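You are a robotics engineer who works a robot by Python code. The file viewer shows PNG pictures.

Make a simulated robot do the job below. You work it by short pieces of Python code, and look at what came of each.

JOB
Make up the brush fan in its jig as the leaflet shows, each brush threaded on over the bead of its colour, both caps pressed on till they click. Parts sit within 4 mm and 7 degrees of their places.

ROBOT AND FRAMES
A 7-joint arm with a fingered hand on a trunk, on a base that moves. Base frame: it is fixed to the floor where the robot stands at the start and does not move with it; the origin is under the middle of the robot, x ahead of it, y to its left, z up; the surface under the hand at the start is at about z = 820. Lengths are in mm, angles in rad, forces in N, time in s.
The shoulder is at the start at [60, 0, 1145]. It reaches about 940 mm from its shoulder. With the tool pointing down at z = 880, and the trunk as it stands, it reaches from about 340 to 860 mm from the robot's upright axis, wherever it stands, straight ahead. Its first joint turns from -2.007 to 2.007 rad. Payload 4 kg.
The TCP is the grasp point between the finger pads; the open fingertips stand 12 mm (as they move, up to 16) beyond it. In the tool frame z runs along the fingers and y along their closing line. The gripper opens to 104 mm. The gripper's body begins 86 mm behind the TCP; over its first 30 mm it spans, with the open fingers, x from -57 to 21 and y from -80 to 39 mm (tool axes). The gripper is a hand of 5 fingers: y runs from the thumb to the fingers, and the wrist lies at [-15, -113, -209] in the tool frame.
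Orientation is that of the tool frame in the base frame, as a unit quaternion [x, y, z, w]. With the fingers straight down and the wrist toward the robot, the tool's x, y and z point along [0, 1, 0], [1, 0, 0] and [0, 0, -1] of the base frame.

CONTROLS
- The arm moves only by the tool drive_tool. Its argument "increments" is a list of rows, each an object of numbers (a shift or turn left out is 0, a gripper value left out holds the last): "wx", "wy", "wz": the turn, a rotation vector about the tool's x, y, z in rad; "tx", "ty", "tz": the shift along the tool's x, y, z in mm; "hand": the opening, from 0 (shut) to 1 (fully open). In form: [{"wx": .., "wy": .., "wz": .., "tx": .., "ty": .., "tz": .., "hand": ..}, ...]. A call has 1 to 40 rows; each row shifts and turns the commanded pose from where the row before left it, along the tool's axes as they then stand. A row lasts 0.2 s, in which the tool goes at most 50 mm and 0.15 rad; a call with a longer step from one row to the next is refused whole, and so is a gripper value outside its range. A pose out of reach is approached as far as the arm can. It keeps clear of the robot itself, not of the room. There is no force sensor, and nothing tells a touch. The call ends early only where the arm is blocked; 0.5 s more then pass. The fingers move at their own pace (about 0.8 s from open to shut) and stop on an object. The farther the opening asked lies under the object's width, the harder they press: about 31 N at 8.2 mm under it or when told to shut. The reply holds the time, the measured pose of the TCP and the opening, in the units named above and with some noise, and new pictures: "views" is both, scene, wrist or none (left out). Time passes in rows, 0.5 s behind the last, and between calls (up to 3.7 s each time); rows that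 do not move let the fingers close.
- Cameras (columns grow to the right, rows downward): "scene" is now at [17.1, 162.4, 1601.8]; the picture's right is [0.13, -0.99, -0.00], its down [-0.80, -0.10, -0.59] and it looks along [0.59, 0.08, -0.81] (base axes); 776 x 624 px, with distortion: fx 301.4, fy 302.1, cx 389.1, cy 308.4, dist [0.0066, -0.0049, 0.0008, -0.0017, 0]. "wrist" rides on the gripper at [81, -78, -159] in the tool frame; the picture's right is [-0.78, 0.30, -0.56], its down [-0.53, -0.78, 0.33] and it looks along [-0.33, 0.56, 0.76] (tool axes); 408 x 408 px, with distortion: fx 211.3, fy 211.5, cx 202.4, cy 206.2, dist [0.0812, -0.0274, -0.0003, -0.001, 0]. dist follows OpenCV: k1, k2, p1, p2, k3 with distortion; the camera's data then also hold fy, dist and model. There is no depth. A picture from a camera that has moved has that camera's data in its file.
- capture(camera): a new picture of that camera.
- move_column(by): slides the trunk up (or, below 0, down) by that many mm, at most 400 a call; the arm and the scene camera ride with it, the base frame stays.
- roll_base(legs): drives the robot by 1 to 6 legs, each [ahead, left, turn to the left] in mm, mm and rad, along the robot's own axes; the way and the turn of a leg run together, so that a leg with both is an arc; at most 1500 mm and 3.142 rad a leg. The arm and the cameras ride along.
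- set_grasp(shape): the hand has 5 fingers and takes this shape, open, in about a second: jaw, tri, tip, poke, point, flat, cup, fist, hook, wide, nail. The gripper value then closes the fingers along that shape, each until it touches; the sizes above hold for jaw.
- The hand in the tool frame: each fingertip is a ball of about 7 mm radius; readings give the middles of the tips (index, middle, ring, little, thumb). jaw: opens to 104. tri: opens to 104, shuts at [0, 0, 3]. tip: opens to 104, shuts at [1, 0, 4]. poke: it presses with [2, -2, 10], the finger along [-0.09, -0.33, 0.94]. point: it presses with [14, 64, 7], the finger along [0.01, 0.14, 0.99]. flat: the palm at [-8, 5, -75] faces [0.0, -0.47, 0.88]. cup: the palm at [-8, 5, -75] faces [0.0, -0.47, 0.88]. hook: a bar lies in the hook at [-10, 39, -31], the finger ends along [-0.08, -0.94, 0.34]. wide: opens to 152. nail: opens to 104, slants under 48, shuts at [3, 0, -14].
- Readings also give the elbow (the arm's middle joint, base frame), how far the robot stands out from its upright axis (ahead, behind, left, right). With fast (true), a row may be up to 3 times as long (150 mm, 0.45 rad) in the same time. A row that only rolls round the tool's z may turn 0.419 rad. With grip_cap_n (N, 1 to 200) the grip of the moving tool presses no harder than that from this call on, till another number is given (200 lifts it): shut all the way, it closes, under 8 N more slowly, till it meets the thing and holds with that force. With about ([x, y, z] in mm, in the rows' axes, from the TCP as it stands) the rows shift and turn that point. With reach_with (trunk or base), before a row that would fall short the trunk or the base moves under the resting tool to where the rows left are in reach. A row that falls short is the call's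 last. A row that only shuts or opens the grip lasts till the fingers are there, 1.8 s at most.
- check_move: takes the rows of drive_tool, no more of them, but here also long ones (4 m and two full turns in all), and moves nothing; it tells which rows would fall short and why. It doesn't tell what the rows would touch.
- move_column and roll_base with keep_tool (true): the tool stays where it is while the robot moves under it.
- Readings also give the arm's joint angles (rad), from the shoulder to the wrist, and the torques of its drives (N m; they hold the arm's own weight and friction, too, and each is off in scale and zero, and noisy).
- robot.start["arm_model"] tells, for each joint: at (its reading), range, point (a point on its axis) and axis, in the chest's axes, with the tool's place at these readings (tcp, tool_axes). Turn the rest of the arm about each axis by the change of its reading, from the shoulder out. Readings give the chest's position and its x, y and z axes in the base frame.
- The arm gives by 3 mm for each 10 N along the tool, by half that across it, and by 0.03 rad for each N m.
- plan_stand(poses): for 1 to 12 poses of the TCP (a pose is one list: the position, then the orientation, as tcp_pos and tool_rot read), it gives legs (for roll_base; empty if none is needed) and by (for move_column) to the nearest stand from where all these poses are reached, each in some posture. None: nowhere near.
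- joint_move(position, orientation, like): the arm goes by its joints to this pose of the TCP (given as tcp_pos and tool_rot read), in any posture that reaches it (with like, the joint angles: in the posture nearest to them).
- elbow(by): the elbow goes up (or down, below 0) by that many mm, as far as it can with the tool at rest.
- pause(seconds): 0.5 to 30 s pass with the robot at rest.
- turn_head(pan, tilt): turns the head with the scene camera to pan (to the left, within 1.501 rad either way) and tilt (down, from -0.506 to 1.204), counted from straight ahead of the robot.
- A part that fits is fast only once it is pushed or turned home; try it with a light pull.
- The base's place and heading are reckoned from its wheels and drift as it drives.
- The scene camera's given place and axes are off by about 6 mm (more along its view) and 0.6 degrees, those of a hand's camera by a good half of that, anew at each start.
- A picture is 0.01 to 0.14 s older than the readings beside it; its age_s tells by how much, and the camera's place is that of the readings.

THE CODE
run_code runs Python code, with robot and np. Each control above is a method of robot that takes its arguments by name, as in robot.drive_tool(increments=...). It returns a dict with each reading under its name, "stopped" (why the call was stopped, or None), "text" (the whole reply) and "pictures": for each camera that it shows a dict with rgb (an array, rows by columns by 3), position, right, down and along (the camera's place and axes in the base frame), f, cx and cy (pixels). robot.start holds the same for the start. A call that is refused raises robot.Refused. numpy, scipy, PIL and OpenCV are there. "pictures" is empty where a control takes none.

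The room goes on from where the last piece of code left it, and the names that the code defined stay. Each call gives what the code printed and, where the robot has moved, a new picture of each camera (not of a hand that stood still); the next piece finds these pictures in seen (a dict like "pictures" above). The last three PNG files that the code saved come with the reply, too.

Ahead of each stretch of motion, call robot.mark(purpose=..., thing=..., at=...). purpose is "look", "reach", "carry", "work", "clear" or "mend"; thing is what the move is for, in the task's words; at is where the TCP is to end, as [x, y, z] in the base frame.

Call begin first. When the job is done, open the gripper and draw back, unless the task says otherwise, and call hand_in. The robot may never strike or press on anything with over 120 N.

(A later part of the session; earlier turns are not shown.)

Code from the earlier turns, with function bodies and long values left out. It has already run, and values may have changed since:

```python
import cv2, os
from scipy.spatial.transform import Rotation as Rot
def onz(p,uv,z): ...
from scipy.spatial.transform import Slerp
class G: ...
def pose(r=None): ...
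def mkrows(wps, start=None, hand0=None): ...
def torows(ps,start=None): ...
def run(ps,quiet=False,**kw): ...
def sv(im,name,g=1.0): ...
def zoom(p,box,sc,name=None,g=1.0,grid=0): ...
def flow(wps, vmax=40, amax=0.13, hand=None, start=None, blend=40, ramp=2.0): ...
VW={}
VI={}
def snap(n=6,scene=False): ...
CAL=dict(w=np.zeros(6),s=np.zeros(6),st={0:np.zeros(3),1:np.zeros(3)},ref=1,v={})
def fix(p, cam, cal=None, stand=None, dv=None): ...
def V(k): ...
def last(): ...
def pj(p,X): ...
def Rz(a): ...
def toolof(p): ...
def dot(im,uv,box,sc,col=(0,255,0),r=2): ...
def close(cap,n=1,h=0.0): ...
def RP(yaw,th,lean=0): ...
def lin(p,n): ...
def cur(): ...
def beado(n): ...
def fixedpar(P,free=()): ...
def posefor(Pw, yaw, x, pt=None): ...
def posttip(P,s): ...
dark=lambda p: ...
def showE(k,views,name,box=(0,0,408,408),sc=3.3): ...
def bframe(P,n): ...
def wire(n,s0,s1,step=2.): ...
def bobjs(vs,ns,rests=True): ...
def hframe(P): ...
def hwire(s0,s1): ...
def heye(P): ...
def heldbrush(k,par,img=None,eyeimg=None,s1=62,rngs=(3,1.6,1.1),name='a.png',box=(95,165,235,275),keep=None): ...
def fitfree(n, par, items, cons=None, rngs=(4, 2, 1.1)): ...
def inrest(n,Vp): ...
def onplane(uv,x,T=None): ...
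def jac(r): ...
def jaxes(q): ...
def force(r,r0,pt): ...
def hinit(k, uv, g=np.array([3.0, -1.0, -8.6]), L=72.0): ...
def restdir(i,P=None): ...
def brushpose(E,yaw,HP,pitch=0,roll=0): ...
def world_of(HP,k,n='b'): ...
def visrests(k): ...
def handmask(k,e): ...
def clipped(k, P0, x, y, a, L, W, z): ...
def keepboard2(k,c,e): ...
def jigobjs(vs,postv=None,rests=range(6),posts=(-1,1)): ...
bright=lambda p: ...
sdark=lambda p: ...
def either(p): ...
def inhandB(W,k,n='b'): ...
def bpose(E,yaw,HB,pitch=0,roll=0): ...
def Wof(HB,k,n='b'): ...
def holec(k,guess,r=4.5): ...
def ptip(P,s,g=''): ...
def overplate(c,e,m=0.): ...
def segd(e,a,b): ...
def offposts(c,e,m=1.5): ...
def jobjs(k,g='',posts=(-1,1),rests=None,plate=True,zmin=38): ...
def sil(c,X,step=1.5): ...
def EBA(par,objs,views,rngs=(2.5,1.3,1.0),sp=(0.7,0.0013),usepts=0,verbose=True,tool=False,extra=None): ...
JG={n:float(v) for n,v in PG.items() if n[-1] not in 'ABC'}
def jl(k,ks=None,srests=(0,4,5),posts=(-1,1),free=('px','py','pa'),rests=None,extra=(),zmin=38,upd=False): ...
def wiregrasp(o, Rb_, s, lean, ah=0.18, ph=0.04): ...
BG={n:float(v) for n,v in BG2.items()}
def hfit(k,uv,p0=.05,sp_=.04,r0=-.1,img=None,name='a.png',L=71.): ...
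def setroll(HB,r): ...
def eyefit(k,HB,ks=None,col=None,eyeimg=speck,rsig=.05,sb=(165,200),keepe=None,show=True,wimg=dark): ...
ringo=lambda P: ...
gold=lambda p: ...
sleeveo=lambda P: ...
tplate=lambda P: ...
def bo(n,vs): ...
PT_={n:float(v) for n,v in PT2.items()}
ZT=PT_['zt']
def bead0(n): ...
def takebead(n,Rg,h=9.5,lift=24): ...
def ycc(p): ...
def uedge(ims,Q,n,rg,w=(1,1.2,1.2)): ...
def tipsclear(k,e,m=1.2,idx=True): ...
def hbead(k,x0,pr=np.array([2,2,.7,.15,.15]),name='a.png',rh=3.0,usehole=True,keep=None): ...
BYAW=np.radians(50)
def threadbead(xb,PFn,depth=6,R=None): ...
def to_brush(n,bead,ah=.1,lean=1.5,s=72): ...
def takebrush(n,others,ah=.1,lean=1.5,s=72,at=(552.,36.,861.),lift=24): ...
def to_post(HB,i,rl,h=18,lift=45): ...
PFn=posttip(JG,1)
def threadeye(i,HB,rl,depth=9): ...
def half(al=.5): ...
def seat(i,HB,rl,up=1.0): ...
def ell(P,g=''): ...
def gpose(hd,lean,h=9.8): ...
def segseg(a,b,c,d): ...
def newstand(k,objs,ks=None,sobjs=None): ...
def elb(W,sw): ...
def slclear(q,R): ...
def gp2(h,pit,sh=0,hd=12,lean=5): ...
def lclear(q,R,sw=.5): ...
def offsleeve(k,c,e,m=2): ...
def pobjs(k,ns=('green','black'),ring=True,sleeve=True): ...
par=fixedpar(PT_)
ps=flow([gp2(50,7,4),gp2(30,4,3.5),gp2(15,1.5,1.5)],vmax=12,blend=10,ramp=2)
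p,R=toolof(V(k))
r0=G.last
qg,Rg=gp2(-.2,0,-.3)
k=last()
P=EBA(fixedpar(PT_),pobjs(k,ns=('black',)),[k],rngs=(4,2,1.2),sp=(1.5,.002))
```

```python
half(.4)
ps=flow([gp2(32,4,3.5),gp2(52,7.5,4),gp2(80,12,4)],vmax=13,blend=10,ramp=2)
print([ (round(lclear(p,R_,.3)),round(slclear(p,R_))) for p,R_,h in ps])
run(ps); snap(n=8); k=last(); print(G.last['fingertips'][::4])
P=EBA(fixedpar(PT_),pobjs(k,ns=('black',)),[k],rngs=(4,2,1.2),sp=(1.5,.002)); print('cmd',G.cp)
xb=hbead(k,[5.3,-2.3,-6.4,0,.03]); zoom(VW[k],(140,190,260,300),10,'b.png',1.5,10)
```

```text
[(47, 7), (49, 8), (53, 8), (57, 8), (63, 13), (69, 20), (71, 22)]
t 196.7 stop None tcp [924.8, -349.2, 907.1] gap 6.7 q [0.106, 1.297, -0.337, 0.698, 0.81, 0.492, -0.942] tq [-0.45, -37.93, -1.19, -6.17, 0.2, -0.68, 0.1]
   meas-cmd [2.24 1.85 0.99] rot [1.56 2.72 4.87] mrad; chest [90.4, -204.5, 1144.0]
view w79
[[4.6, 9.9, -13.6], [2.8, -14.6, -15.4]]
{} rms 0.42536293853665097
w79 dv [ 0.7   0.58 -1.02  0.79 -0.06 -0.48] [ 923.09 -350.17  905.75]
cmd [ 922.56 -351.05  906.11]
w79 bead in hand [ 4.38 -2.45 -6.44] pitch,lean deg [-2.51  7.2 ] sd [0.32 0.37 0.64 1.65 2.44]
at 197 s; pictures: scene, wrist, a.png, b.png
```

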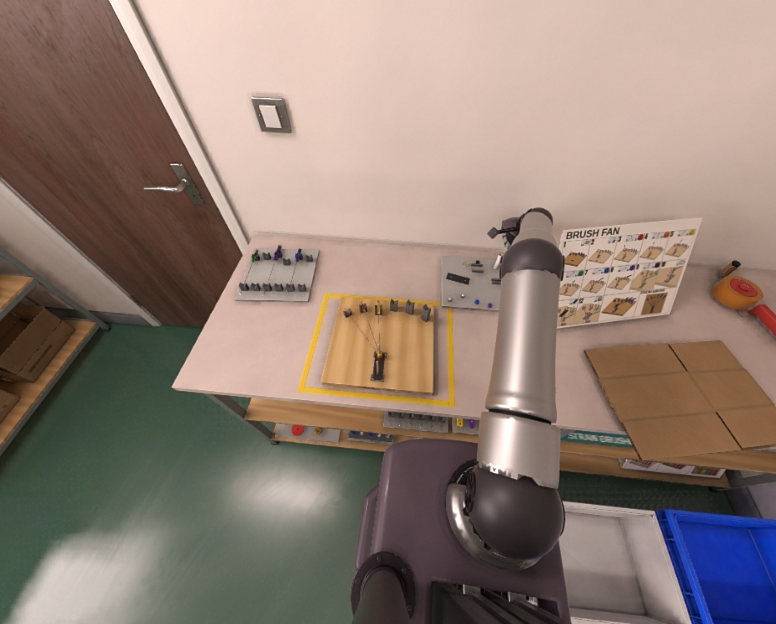

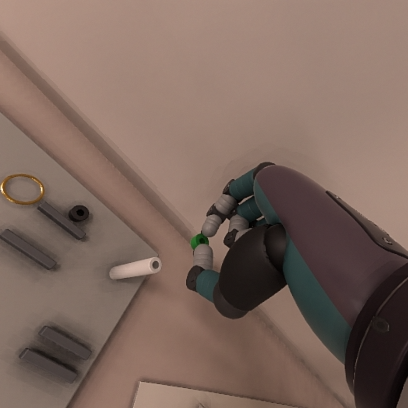

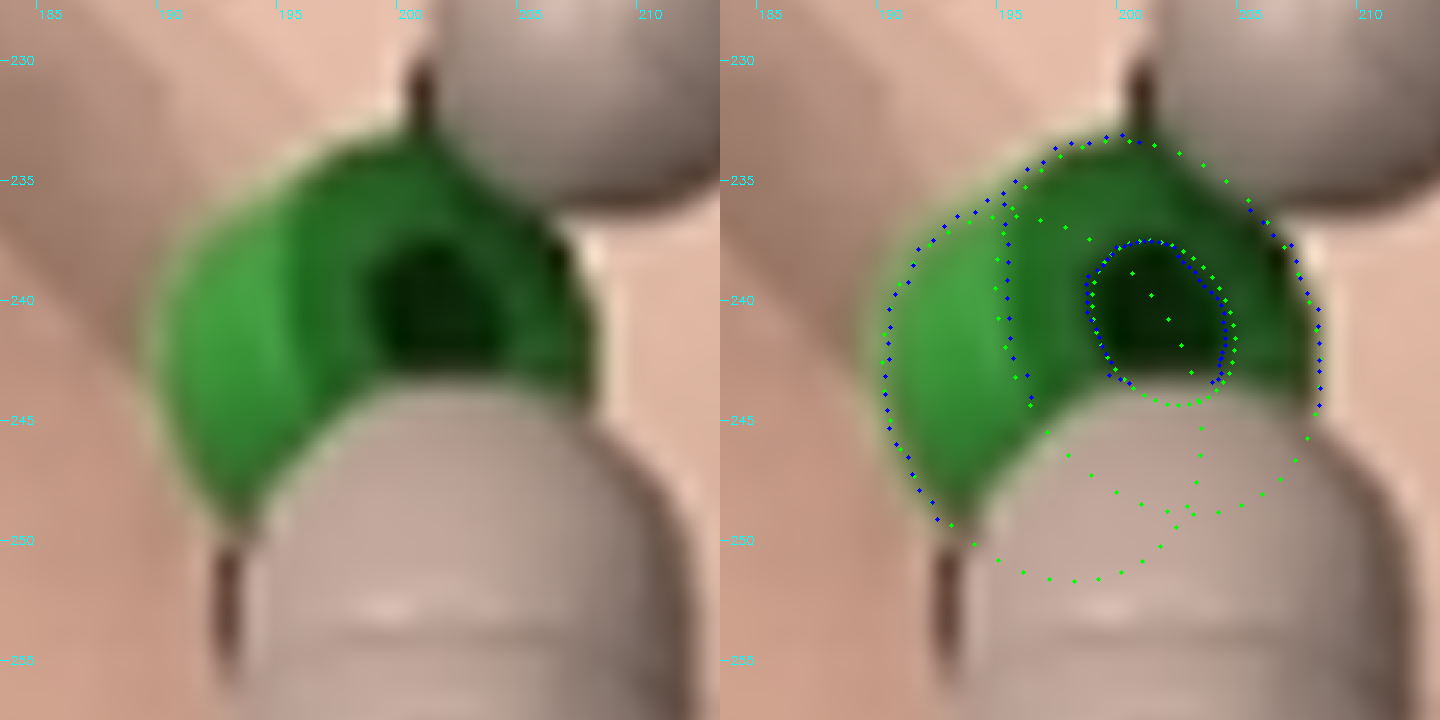

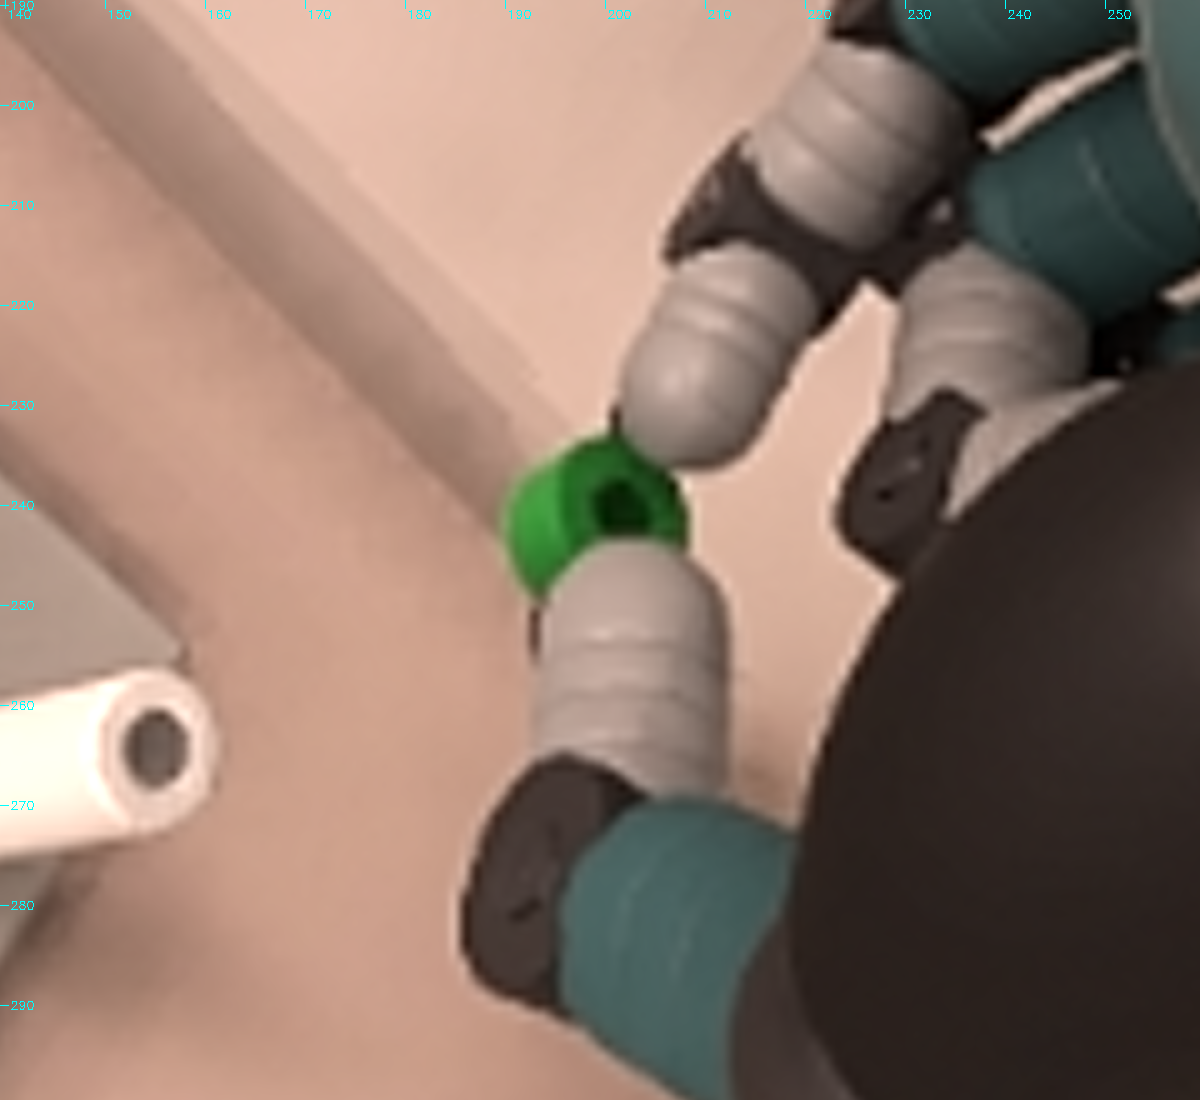

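```python
cur(); xb[3]*=.7; xb[4]=np.radians(6.)
q,Rq=posefor(PFn+[0,0,15],BYAW,xb); print(q)
p0=G.cp.copy(); R0_=G.cR.copy()
ps=flow([(p0+[-20,15,25],R0_),(np.array([760,-215,955.]),RP(np.radians(22),.12,.09)),(q+[45,-35,28],Rq),(q,Rq)],vmax=40,blend=30,ramp=3)
print([ (round(lclear(p,R_,.5)),round(slclear(p,R_))) for p,R_,h in ps][:8])
t=robot.check_move(increments=torows(ps))['text']; print(t[:60]); assert t.startswith('every')
run(ps); snap(n=8,scene=True); k=last(); print(G.last['fingertips'][::4])
xb2=hbead(k,xb); VI[k]['mask']=[((198,241),(198,241),12)]; P=jl(k); showE(k,[k],'b.png')
```

```text
[484.89  23.89 926.39]
[(75, 24), (88, 33), (111, 48), (139, 74), (169, 108), (200, 144), (230, 180), (259, 217)]
every row is in reach
fingertips at the last pose, as now be
t 201.5 stop None tcp [485.7, 24.0, 924.0] gap 6.9 q [0.578, 0.981, 1.14, 2.286, 0.766, -0.442, -1.649] tq [-0.56, -18.34, 4.01, -1.54, -0.31, 0.22, -0.05]
   meas-cmd [ 0.81  0.11 -2.39] rot [-5.7  -1.43  5.97] mrad; chest [89.0, -205.3, 1144.5]
view w80
[[4.6, 9.9, -13.6], [1.9, -13.0, -15.3]]
w80 bead in hand [ 4.27 -2.41 -6.35] pitch,lean deg [-1.07  4.46] sd [0.34 0.37 0.65 2.01 2.96]
tcp [484.05  24.5  923.31] -cmd [-0.84  0.61 -3.08] dv [-0.5   0.27  0.18  1.79  0.12  0.9 ] {'px': np.float64(0.448), 'py': np.float64(-0.027), 'pa': np.float64(-0.001)} rms 0.47 far post [480.13  24.14 917.67]
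at 201 s; pictures: scene, wrist, a.png, b.png
```

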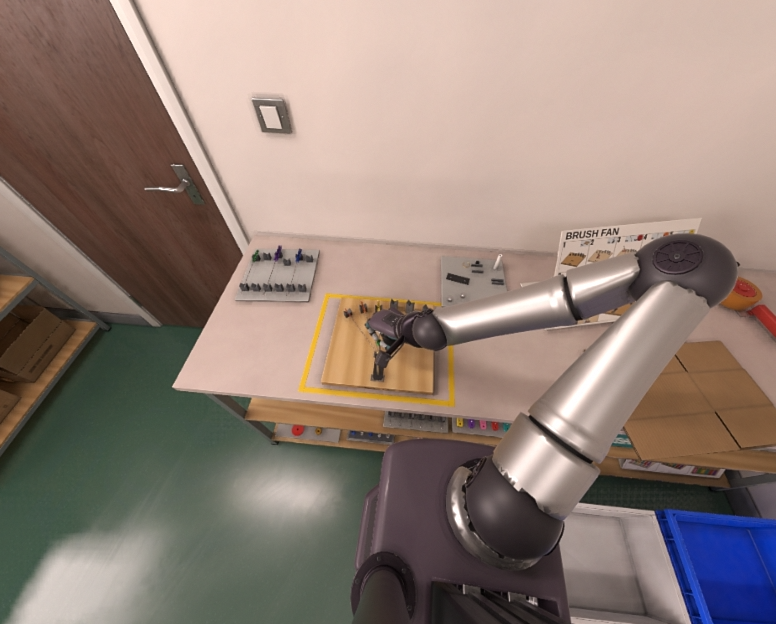

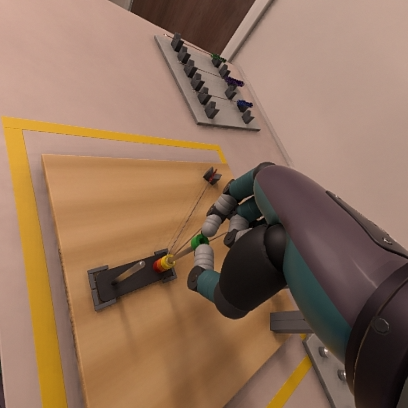

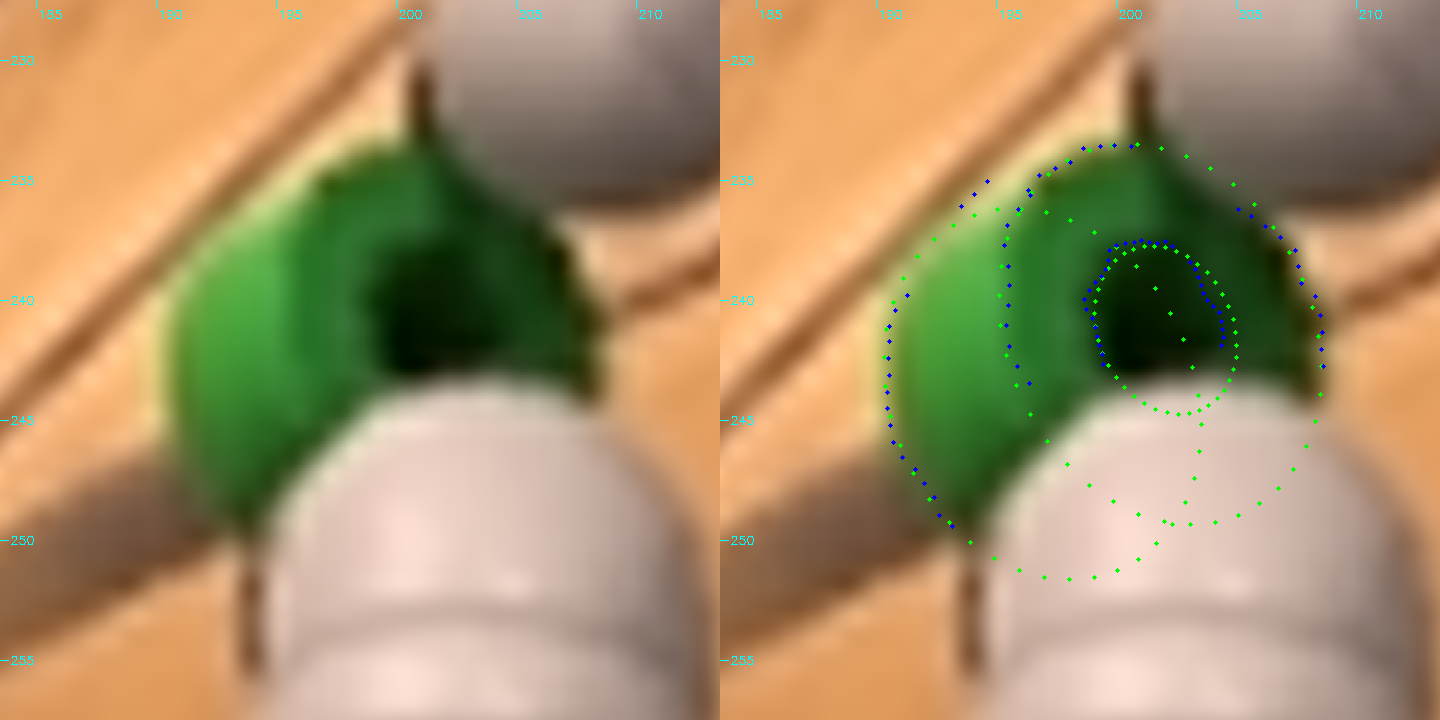

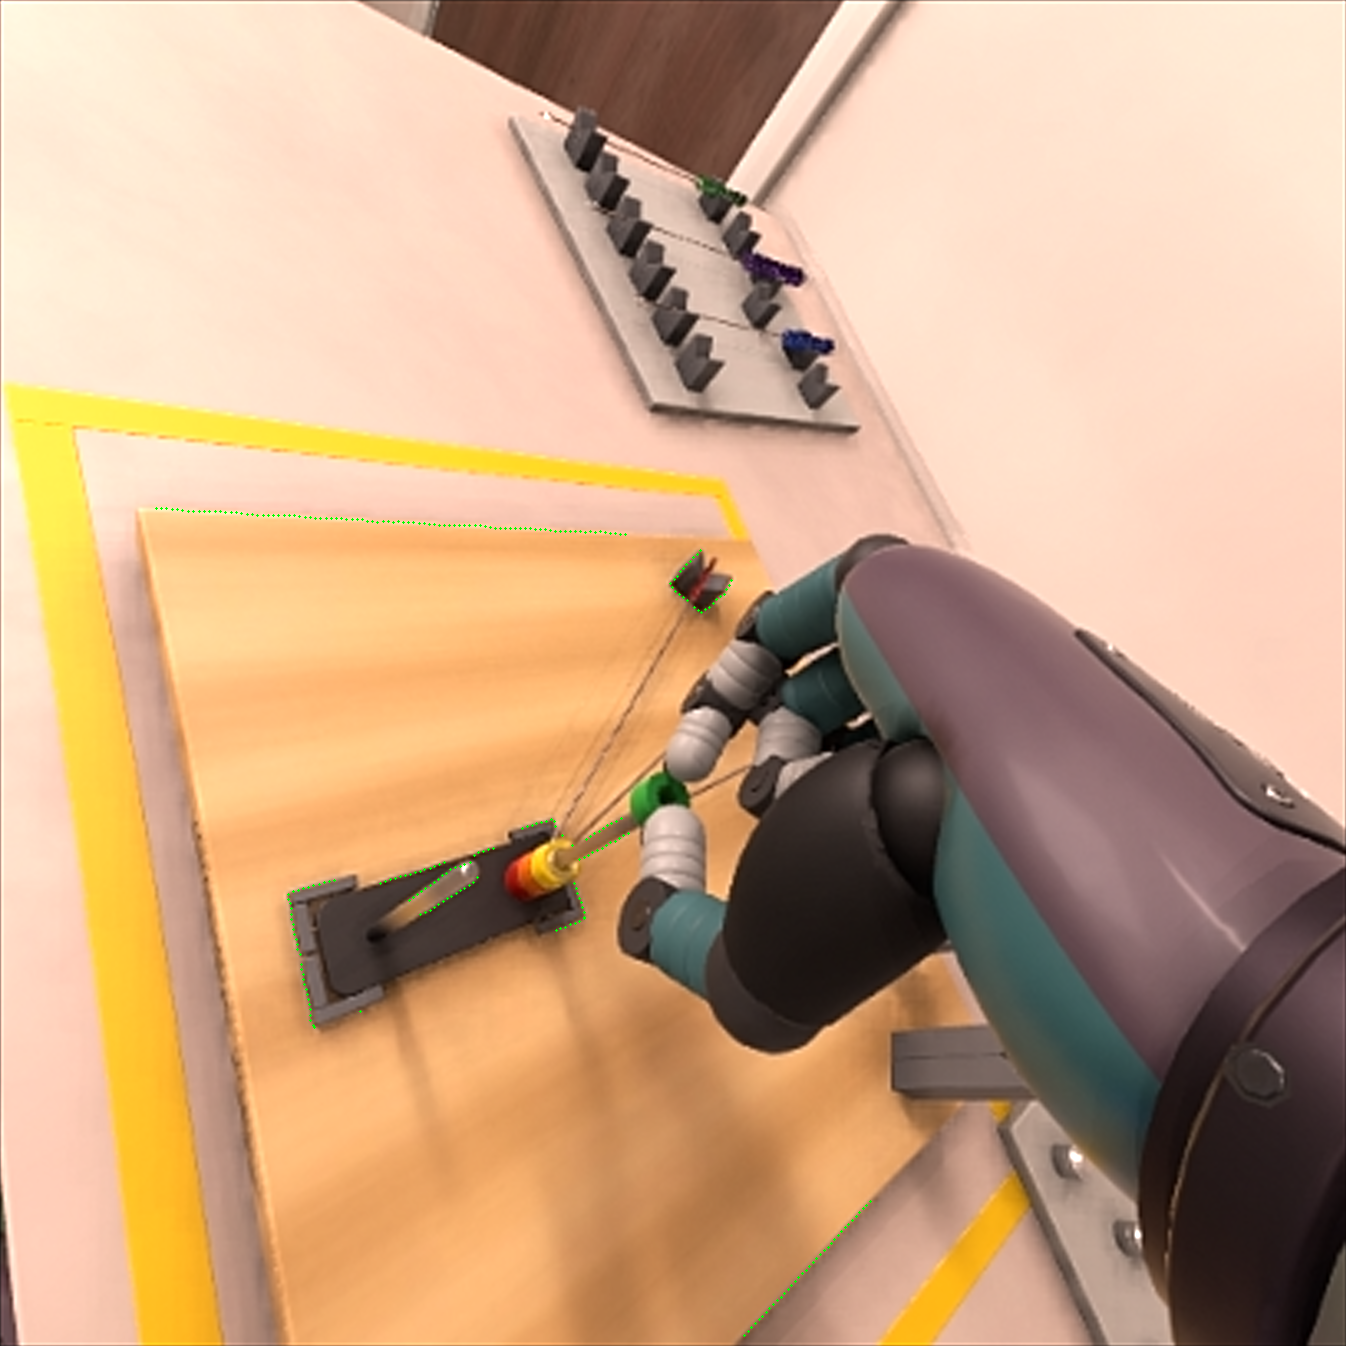

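```python
def threadbead(xb,PFn,depth=6,R=None,al=.6):
    half(al); r0=G.last; Ra=G.cR if R is None else R; qa=PFn+[0,0,8]-Ra@xb[:3]; qb=qa-[0,0,8+depth]
    run(mkrows([(qa,Ra,None,4),(qb,Ra,None,2.8)])); print(force(G.last,r0,(4,-2,-6)))
    snap(n=4); k=last(); zoom(VW[k],(75,200,235,320),8,'a.png',1.5,10)
xb=(xb+xb2)/2
threadbead(xb,posttip(P,1)); k=last(); VI[k]['mask']=[((198,241),(198,241),12)]; P=jl(k,posts=(-1,)); p,R=toolof(V(k)); print('bead',p+R@xb[:3])
```

```text
t 203.3 stop None tcp [486.6, 24.8, 906.6] gap 6.3 q [0.574, 1.068, 1.121, 2.278, 0.709, -0.49, -1.665] tq [0.5, -18.05, 4.36, -0.54, -0.53, 0.07, -0.05]
   meas-cmd [1.32 0.93 1.16] rot [-3.87 -0.89  3.56] mrad; chest [89.0, -205.3, 1144.3]
(array([ 1.49,  3.34, -4.5 ]), 8.915107076719258)
view w81
tcp [485.26  23.84 905.48] -cmd [-0.02 -0.03  0.04] dv [-0.78 -0.81 -0.04  1.96  0.52 -0.  ] {'px': np.float64(1.242), 'py': np.float64(0.249), 'pa': np.float64(-0.005)} rms 0.48 far post [480.93  24.31 917.67]
bead [480.11  24.11 911.72]
at 203 s; pictures: scene, wrist, a.png
```

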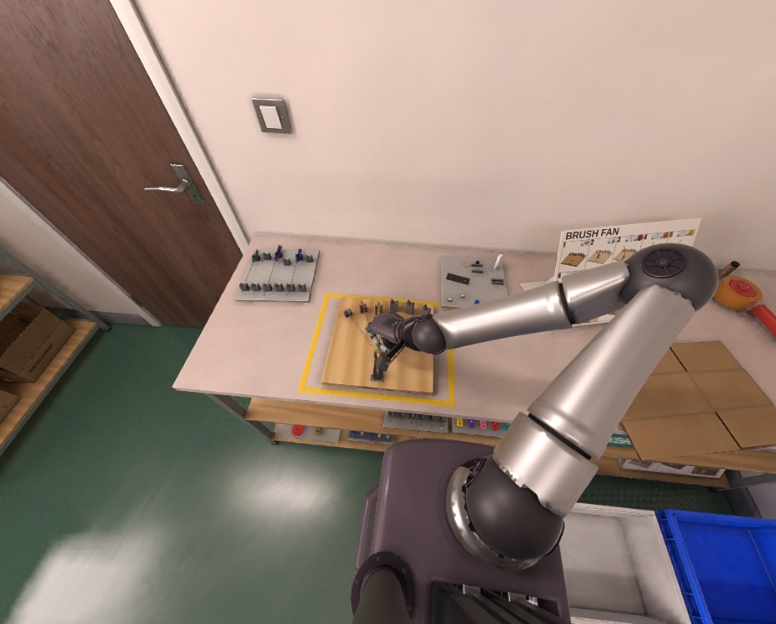

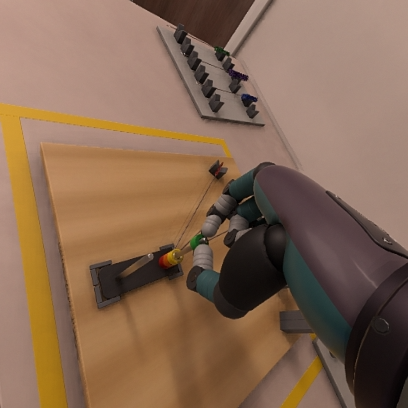

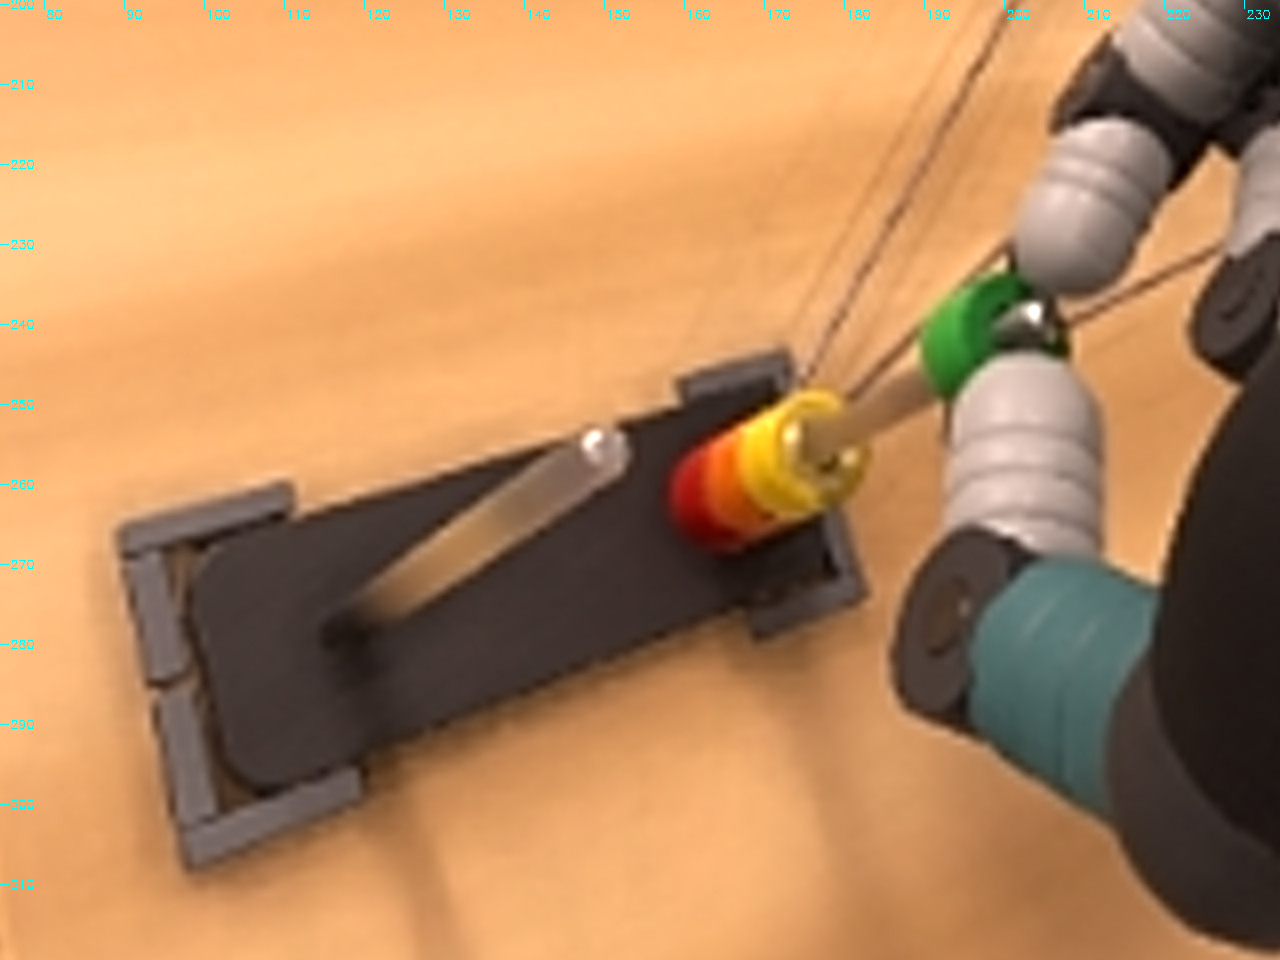

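```python
JG.update({n:P[n] for n in ('px','py','pa')}); JG['px']-=.3; PFn=posttip(JG,1)
half(.8)
o,Rb_=bframe(BG,'green'); qg,Rg=wiregrasp(o,Rb_,72,np.radians(-18),ah=.1,ph=.02); print(qg,Rg, qg+Rg@[-15,-113,-209])
DB=np.array([-15.,360.,0]); qpre=qg-DB+[0,0,95]; print(qpre)
p0=G.cp.copy(); R0_=G.cR.copy(); Rm=Slerp([0,1],Rot.from_matrix([R0_,Rg]))
t=robot.check_move(increments=torows([(qpre,Rg,.12),(qg-DB-[0,0,2],Rg,.12)]))['text']; print(t[:200])
if t.startswith('every'):
    robot.mark(purpose='clear',thing='green bead',at=[float(v) for v in p0+[0,0,30]])
    run([(p0,R0_,.2)],quiet=True)
    robot.mark(purpose='reach',thing='green brush',at=[float(v) for v in qg])
    run(flow([(p0+[0,0,36],R0_,.2),(p0+[45,25,46],Rm(.12).as_matrix(),.2),(qpre,Rg,.12)],vmax=42,blend=20,ramp=2.5))
    snap(n=4,scene=True); k=last(); print(G.last['elbow'])
    sv(zoom(VW[k],(0,0,408,408),3,None,1.5,20),'a.png'); sv(zoom(VW['s'+k[1:]],(320,280,450,400),9,None,1.1,20),'b.png')
```

```text
[716.89 507.8  836.52] [[-1.   -0.01  0.02]
 [-0.01  0.95 -0.31]
 [-0.01 -0.31 -0.95]] [ 728.98  465.07 1070.41]
[731.89 147.8  931.52]
every row is in reach
fingertips at the last pose, as now bent (base frame): [[729.0, 160.0, 845.0], [740.0, 162.0, 889.0], [757.0, 161.0, 896.0], [769.0, 162.0, 903.0], [730.0, 139.0, 854.0]]
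t 208.6 stop None tcp [734.2, 148.0, 930.3] gap 12.7 q [-0.515, 1.255, -0.14, 0.571, 0.454, 1.183, -1.243] tq [-0.32, -37.34, 0.23, -6.38, 0.48, -0.22, -0.04]
   meas-cmd [ 2.31  0.2  -1.22] rot [-3.2   0.88 -6.57] mrad; chest [89.4, -202.3, 1144.7]
view w82
[438.7, -41.9, 1255.4]
at 209 s; pictures: scene, wrist, a.png, b.png
```

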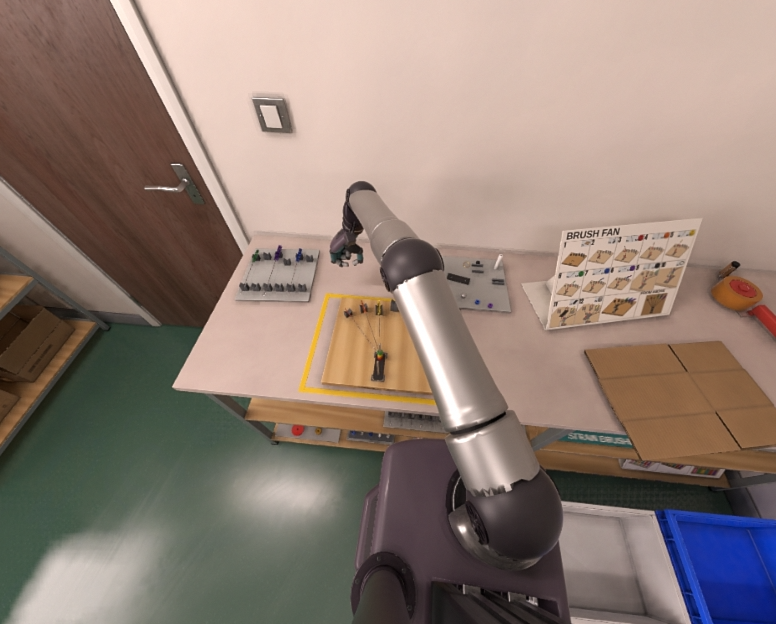

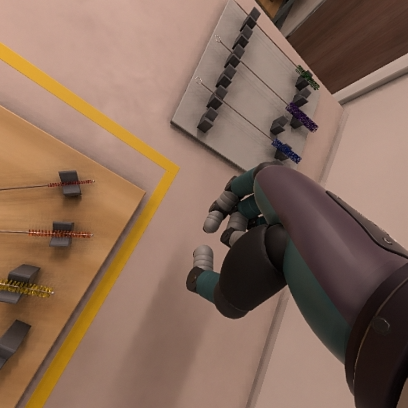

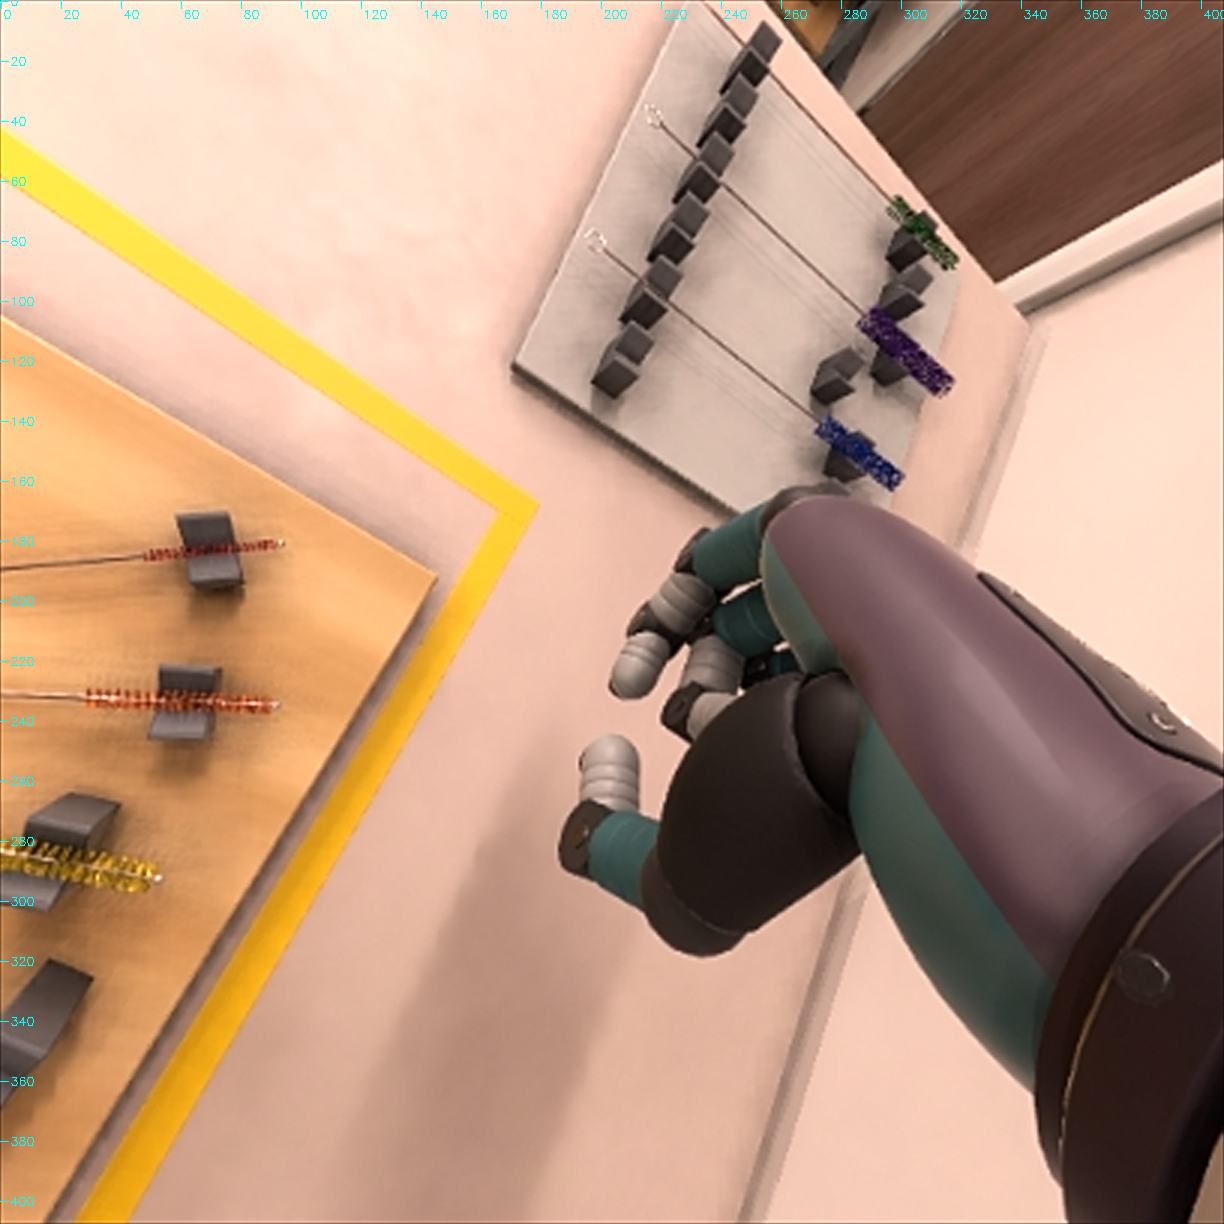

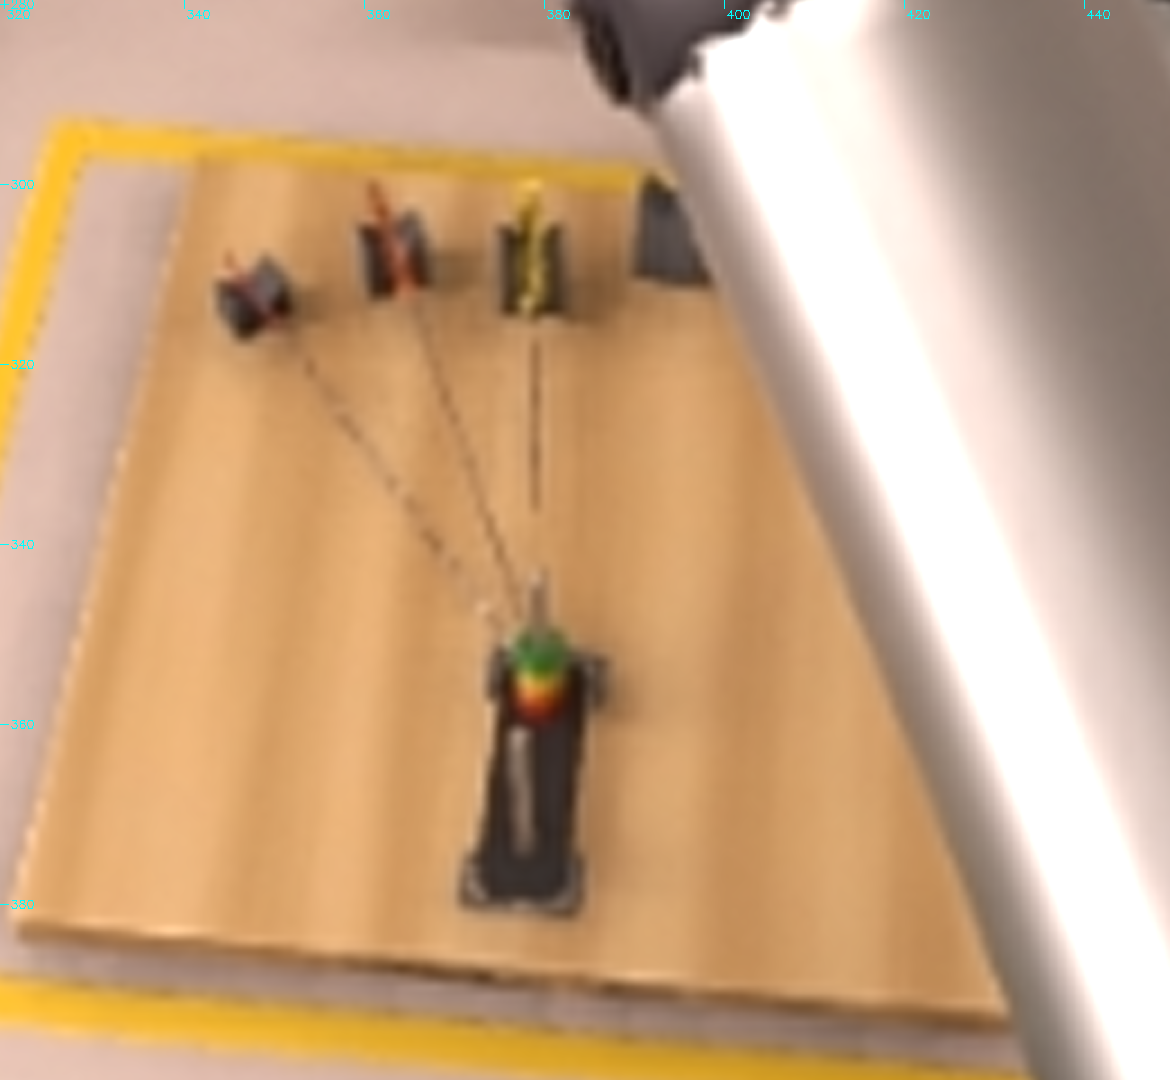

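```python
r=robot.roll_base(legs=[[-15,368,0]]); print(r['stopped'],r['robot x, y, heading'],r['tcp_pos'])
G.last=r; G.stand=4; CAL['st'][4]=CAL['st'][3].copy(); G.cp,G.cR=pose(r)
snap(n=8,scene=True); k=last(); ks='s'+k[1:]
im=zoom(VW[k],(0,0,408,408),3,None,1.5,20)
for n in ('green','purple','blue'): dot(im,pj(V(k),wire(n,0,200,20)(BG)),(0,0),3)
sv(im,'a.png')
```

```text
None [68.8, 167.6, 0.007] [716.5, 518.2, 930.3]
view w83
at 211 s; pictures: scene, wrist, a.png
```

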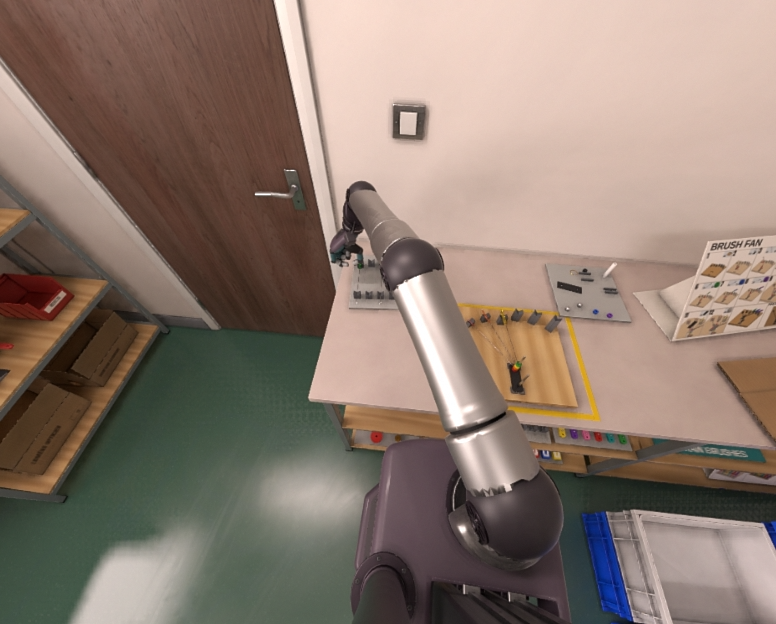

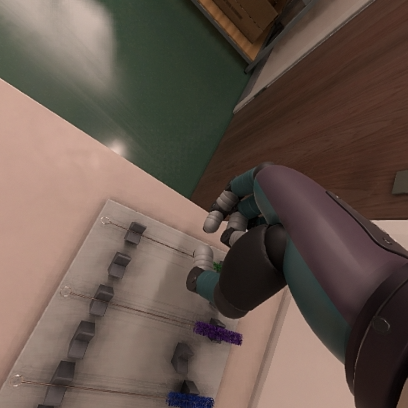

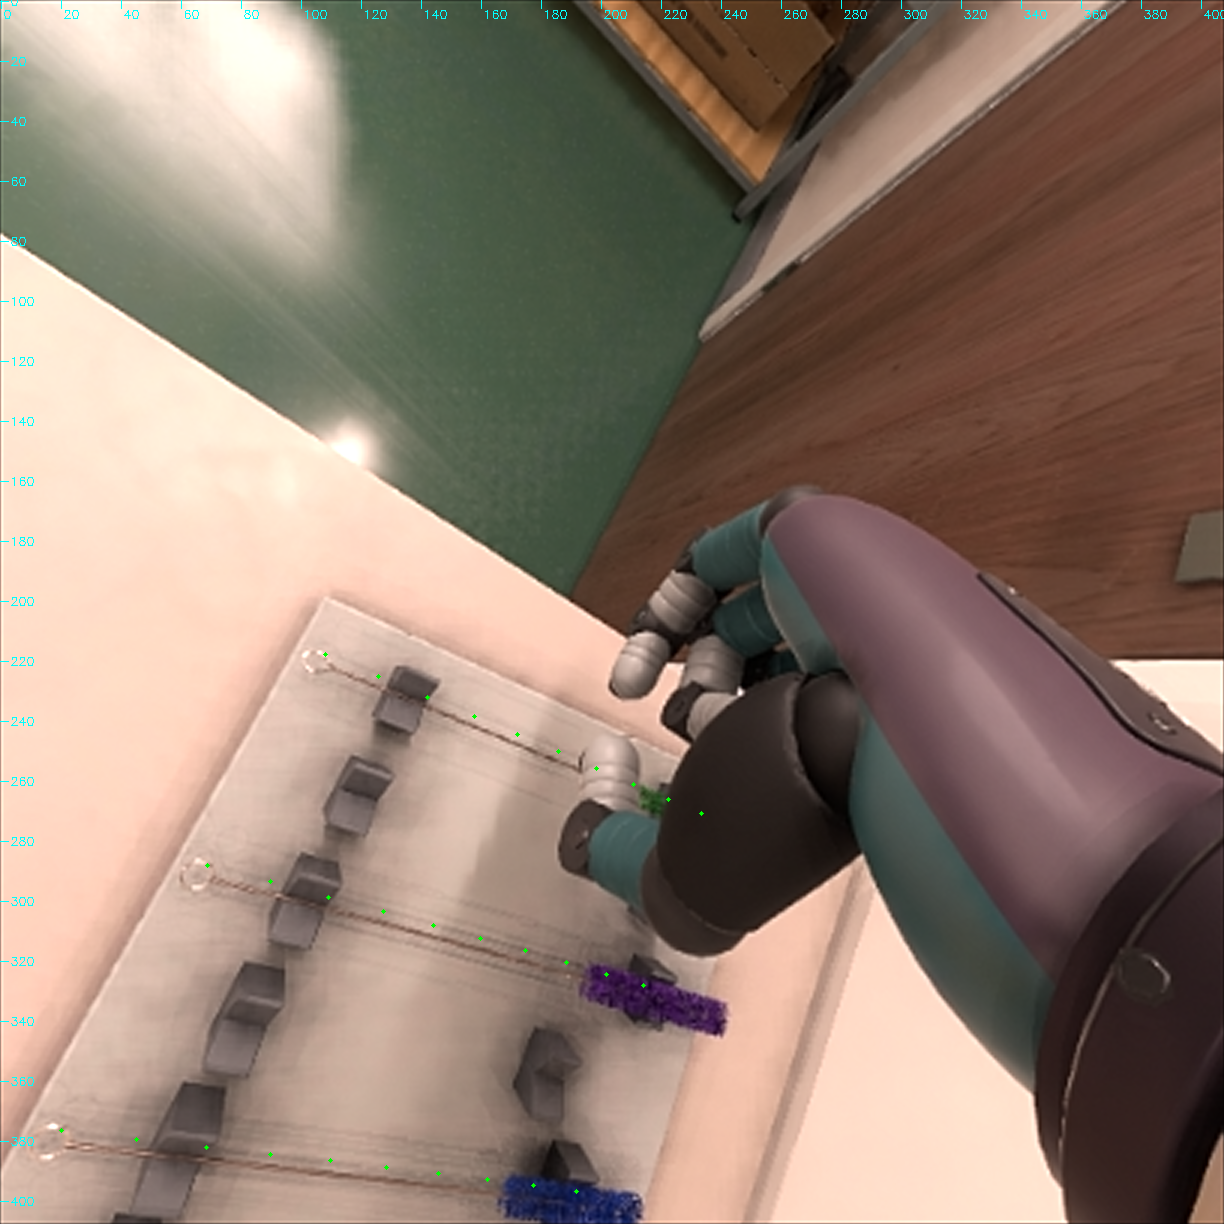

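```python
def newstand(k,objs,ks=None,sobjs=None,par=None):
    vs=[k]+([ks] if ks else []); st=VI[k]['stand']; par=fixedpar(par or {**JG,**PT_,'bias':0})
    for it in range(2):
        for q in vs: CAL['v'].pop(q,None)
        EBA(par,objs+(sobjs or []),vs,rngs=(6,3,1.6,1.1) if it==0 else (2,1.2),sp=(5,.005) if it==0 else (3,.003),verbose=False)
        est=[]
        for q in vs:
            dv=CAL['v'][q]; o=fix(VW[q],q[0],stand=st)['position']; est.append(np.r_[dv[:2]-(Rz(dv[5])@o-o)[:2],dv[5]]); print(q,'dv',dv*[1,1,1,1e3,1e3,1e3])
        d=np.mean(est,0); CAL['st'][st]=CAL['st'][st]+d
    for q in vs: CAL['v'].pop(q,None)
    EBA(par,objs+(sobjs or []),vs,rngs=(2,1.2),sp=(.9,.0015),verbose=True); print('stand',CAL['st'][st]*[1,1,1e3])
newstand(k,bobjs([k],['green','purple','blue']),ks,jobjs(ks,rests=(0,3,4,5),posts=()),par={**JG,**BG,'bias':0})
showE(k,[k,ks],'a.png',box=(0,180,260,408),sc=5); showE(ks,[k,ks],'b.png',box=(450,290,610,420),sc=8)
```

```text
w83 dv [ 0.59  2.78  0.42  3.52 -0.05  3.04]
s83 dv [ 0.48  1.04 -1.94  0.09 -0.15  1.96]
w83 dv [ 0.2   0.61  0.27  2.47 -0.13  0.43]
s83 dv [ 0.01 -0.01 -1.64  0.04  0.38 -0.41]
{} rms 0.9478243118423485
w83 dv [ 0.11  0.63  0.13  1.61 -0.03  0.4 ] [716.68 520.61 931.66]
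s83 dv [-0.13 -0.06 -0.56  0.41  0.92 -0.58] 
stand [ 0.78  1.52 -1.  ]
at 211 s; pictures: a.png, b.png
```

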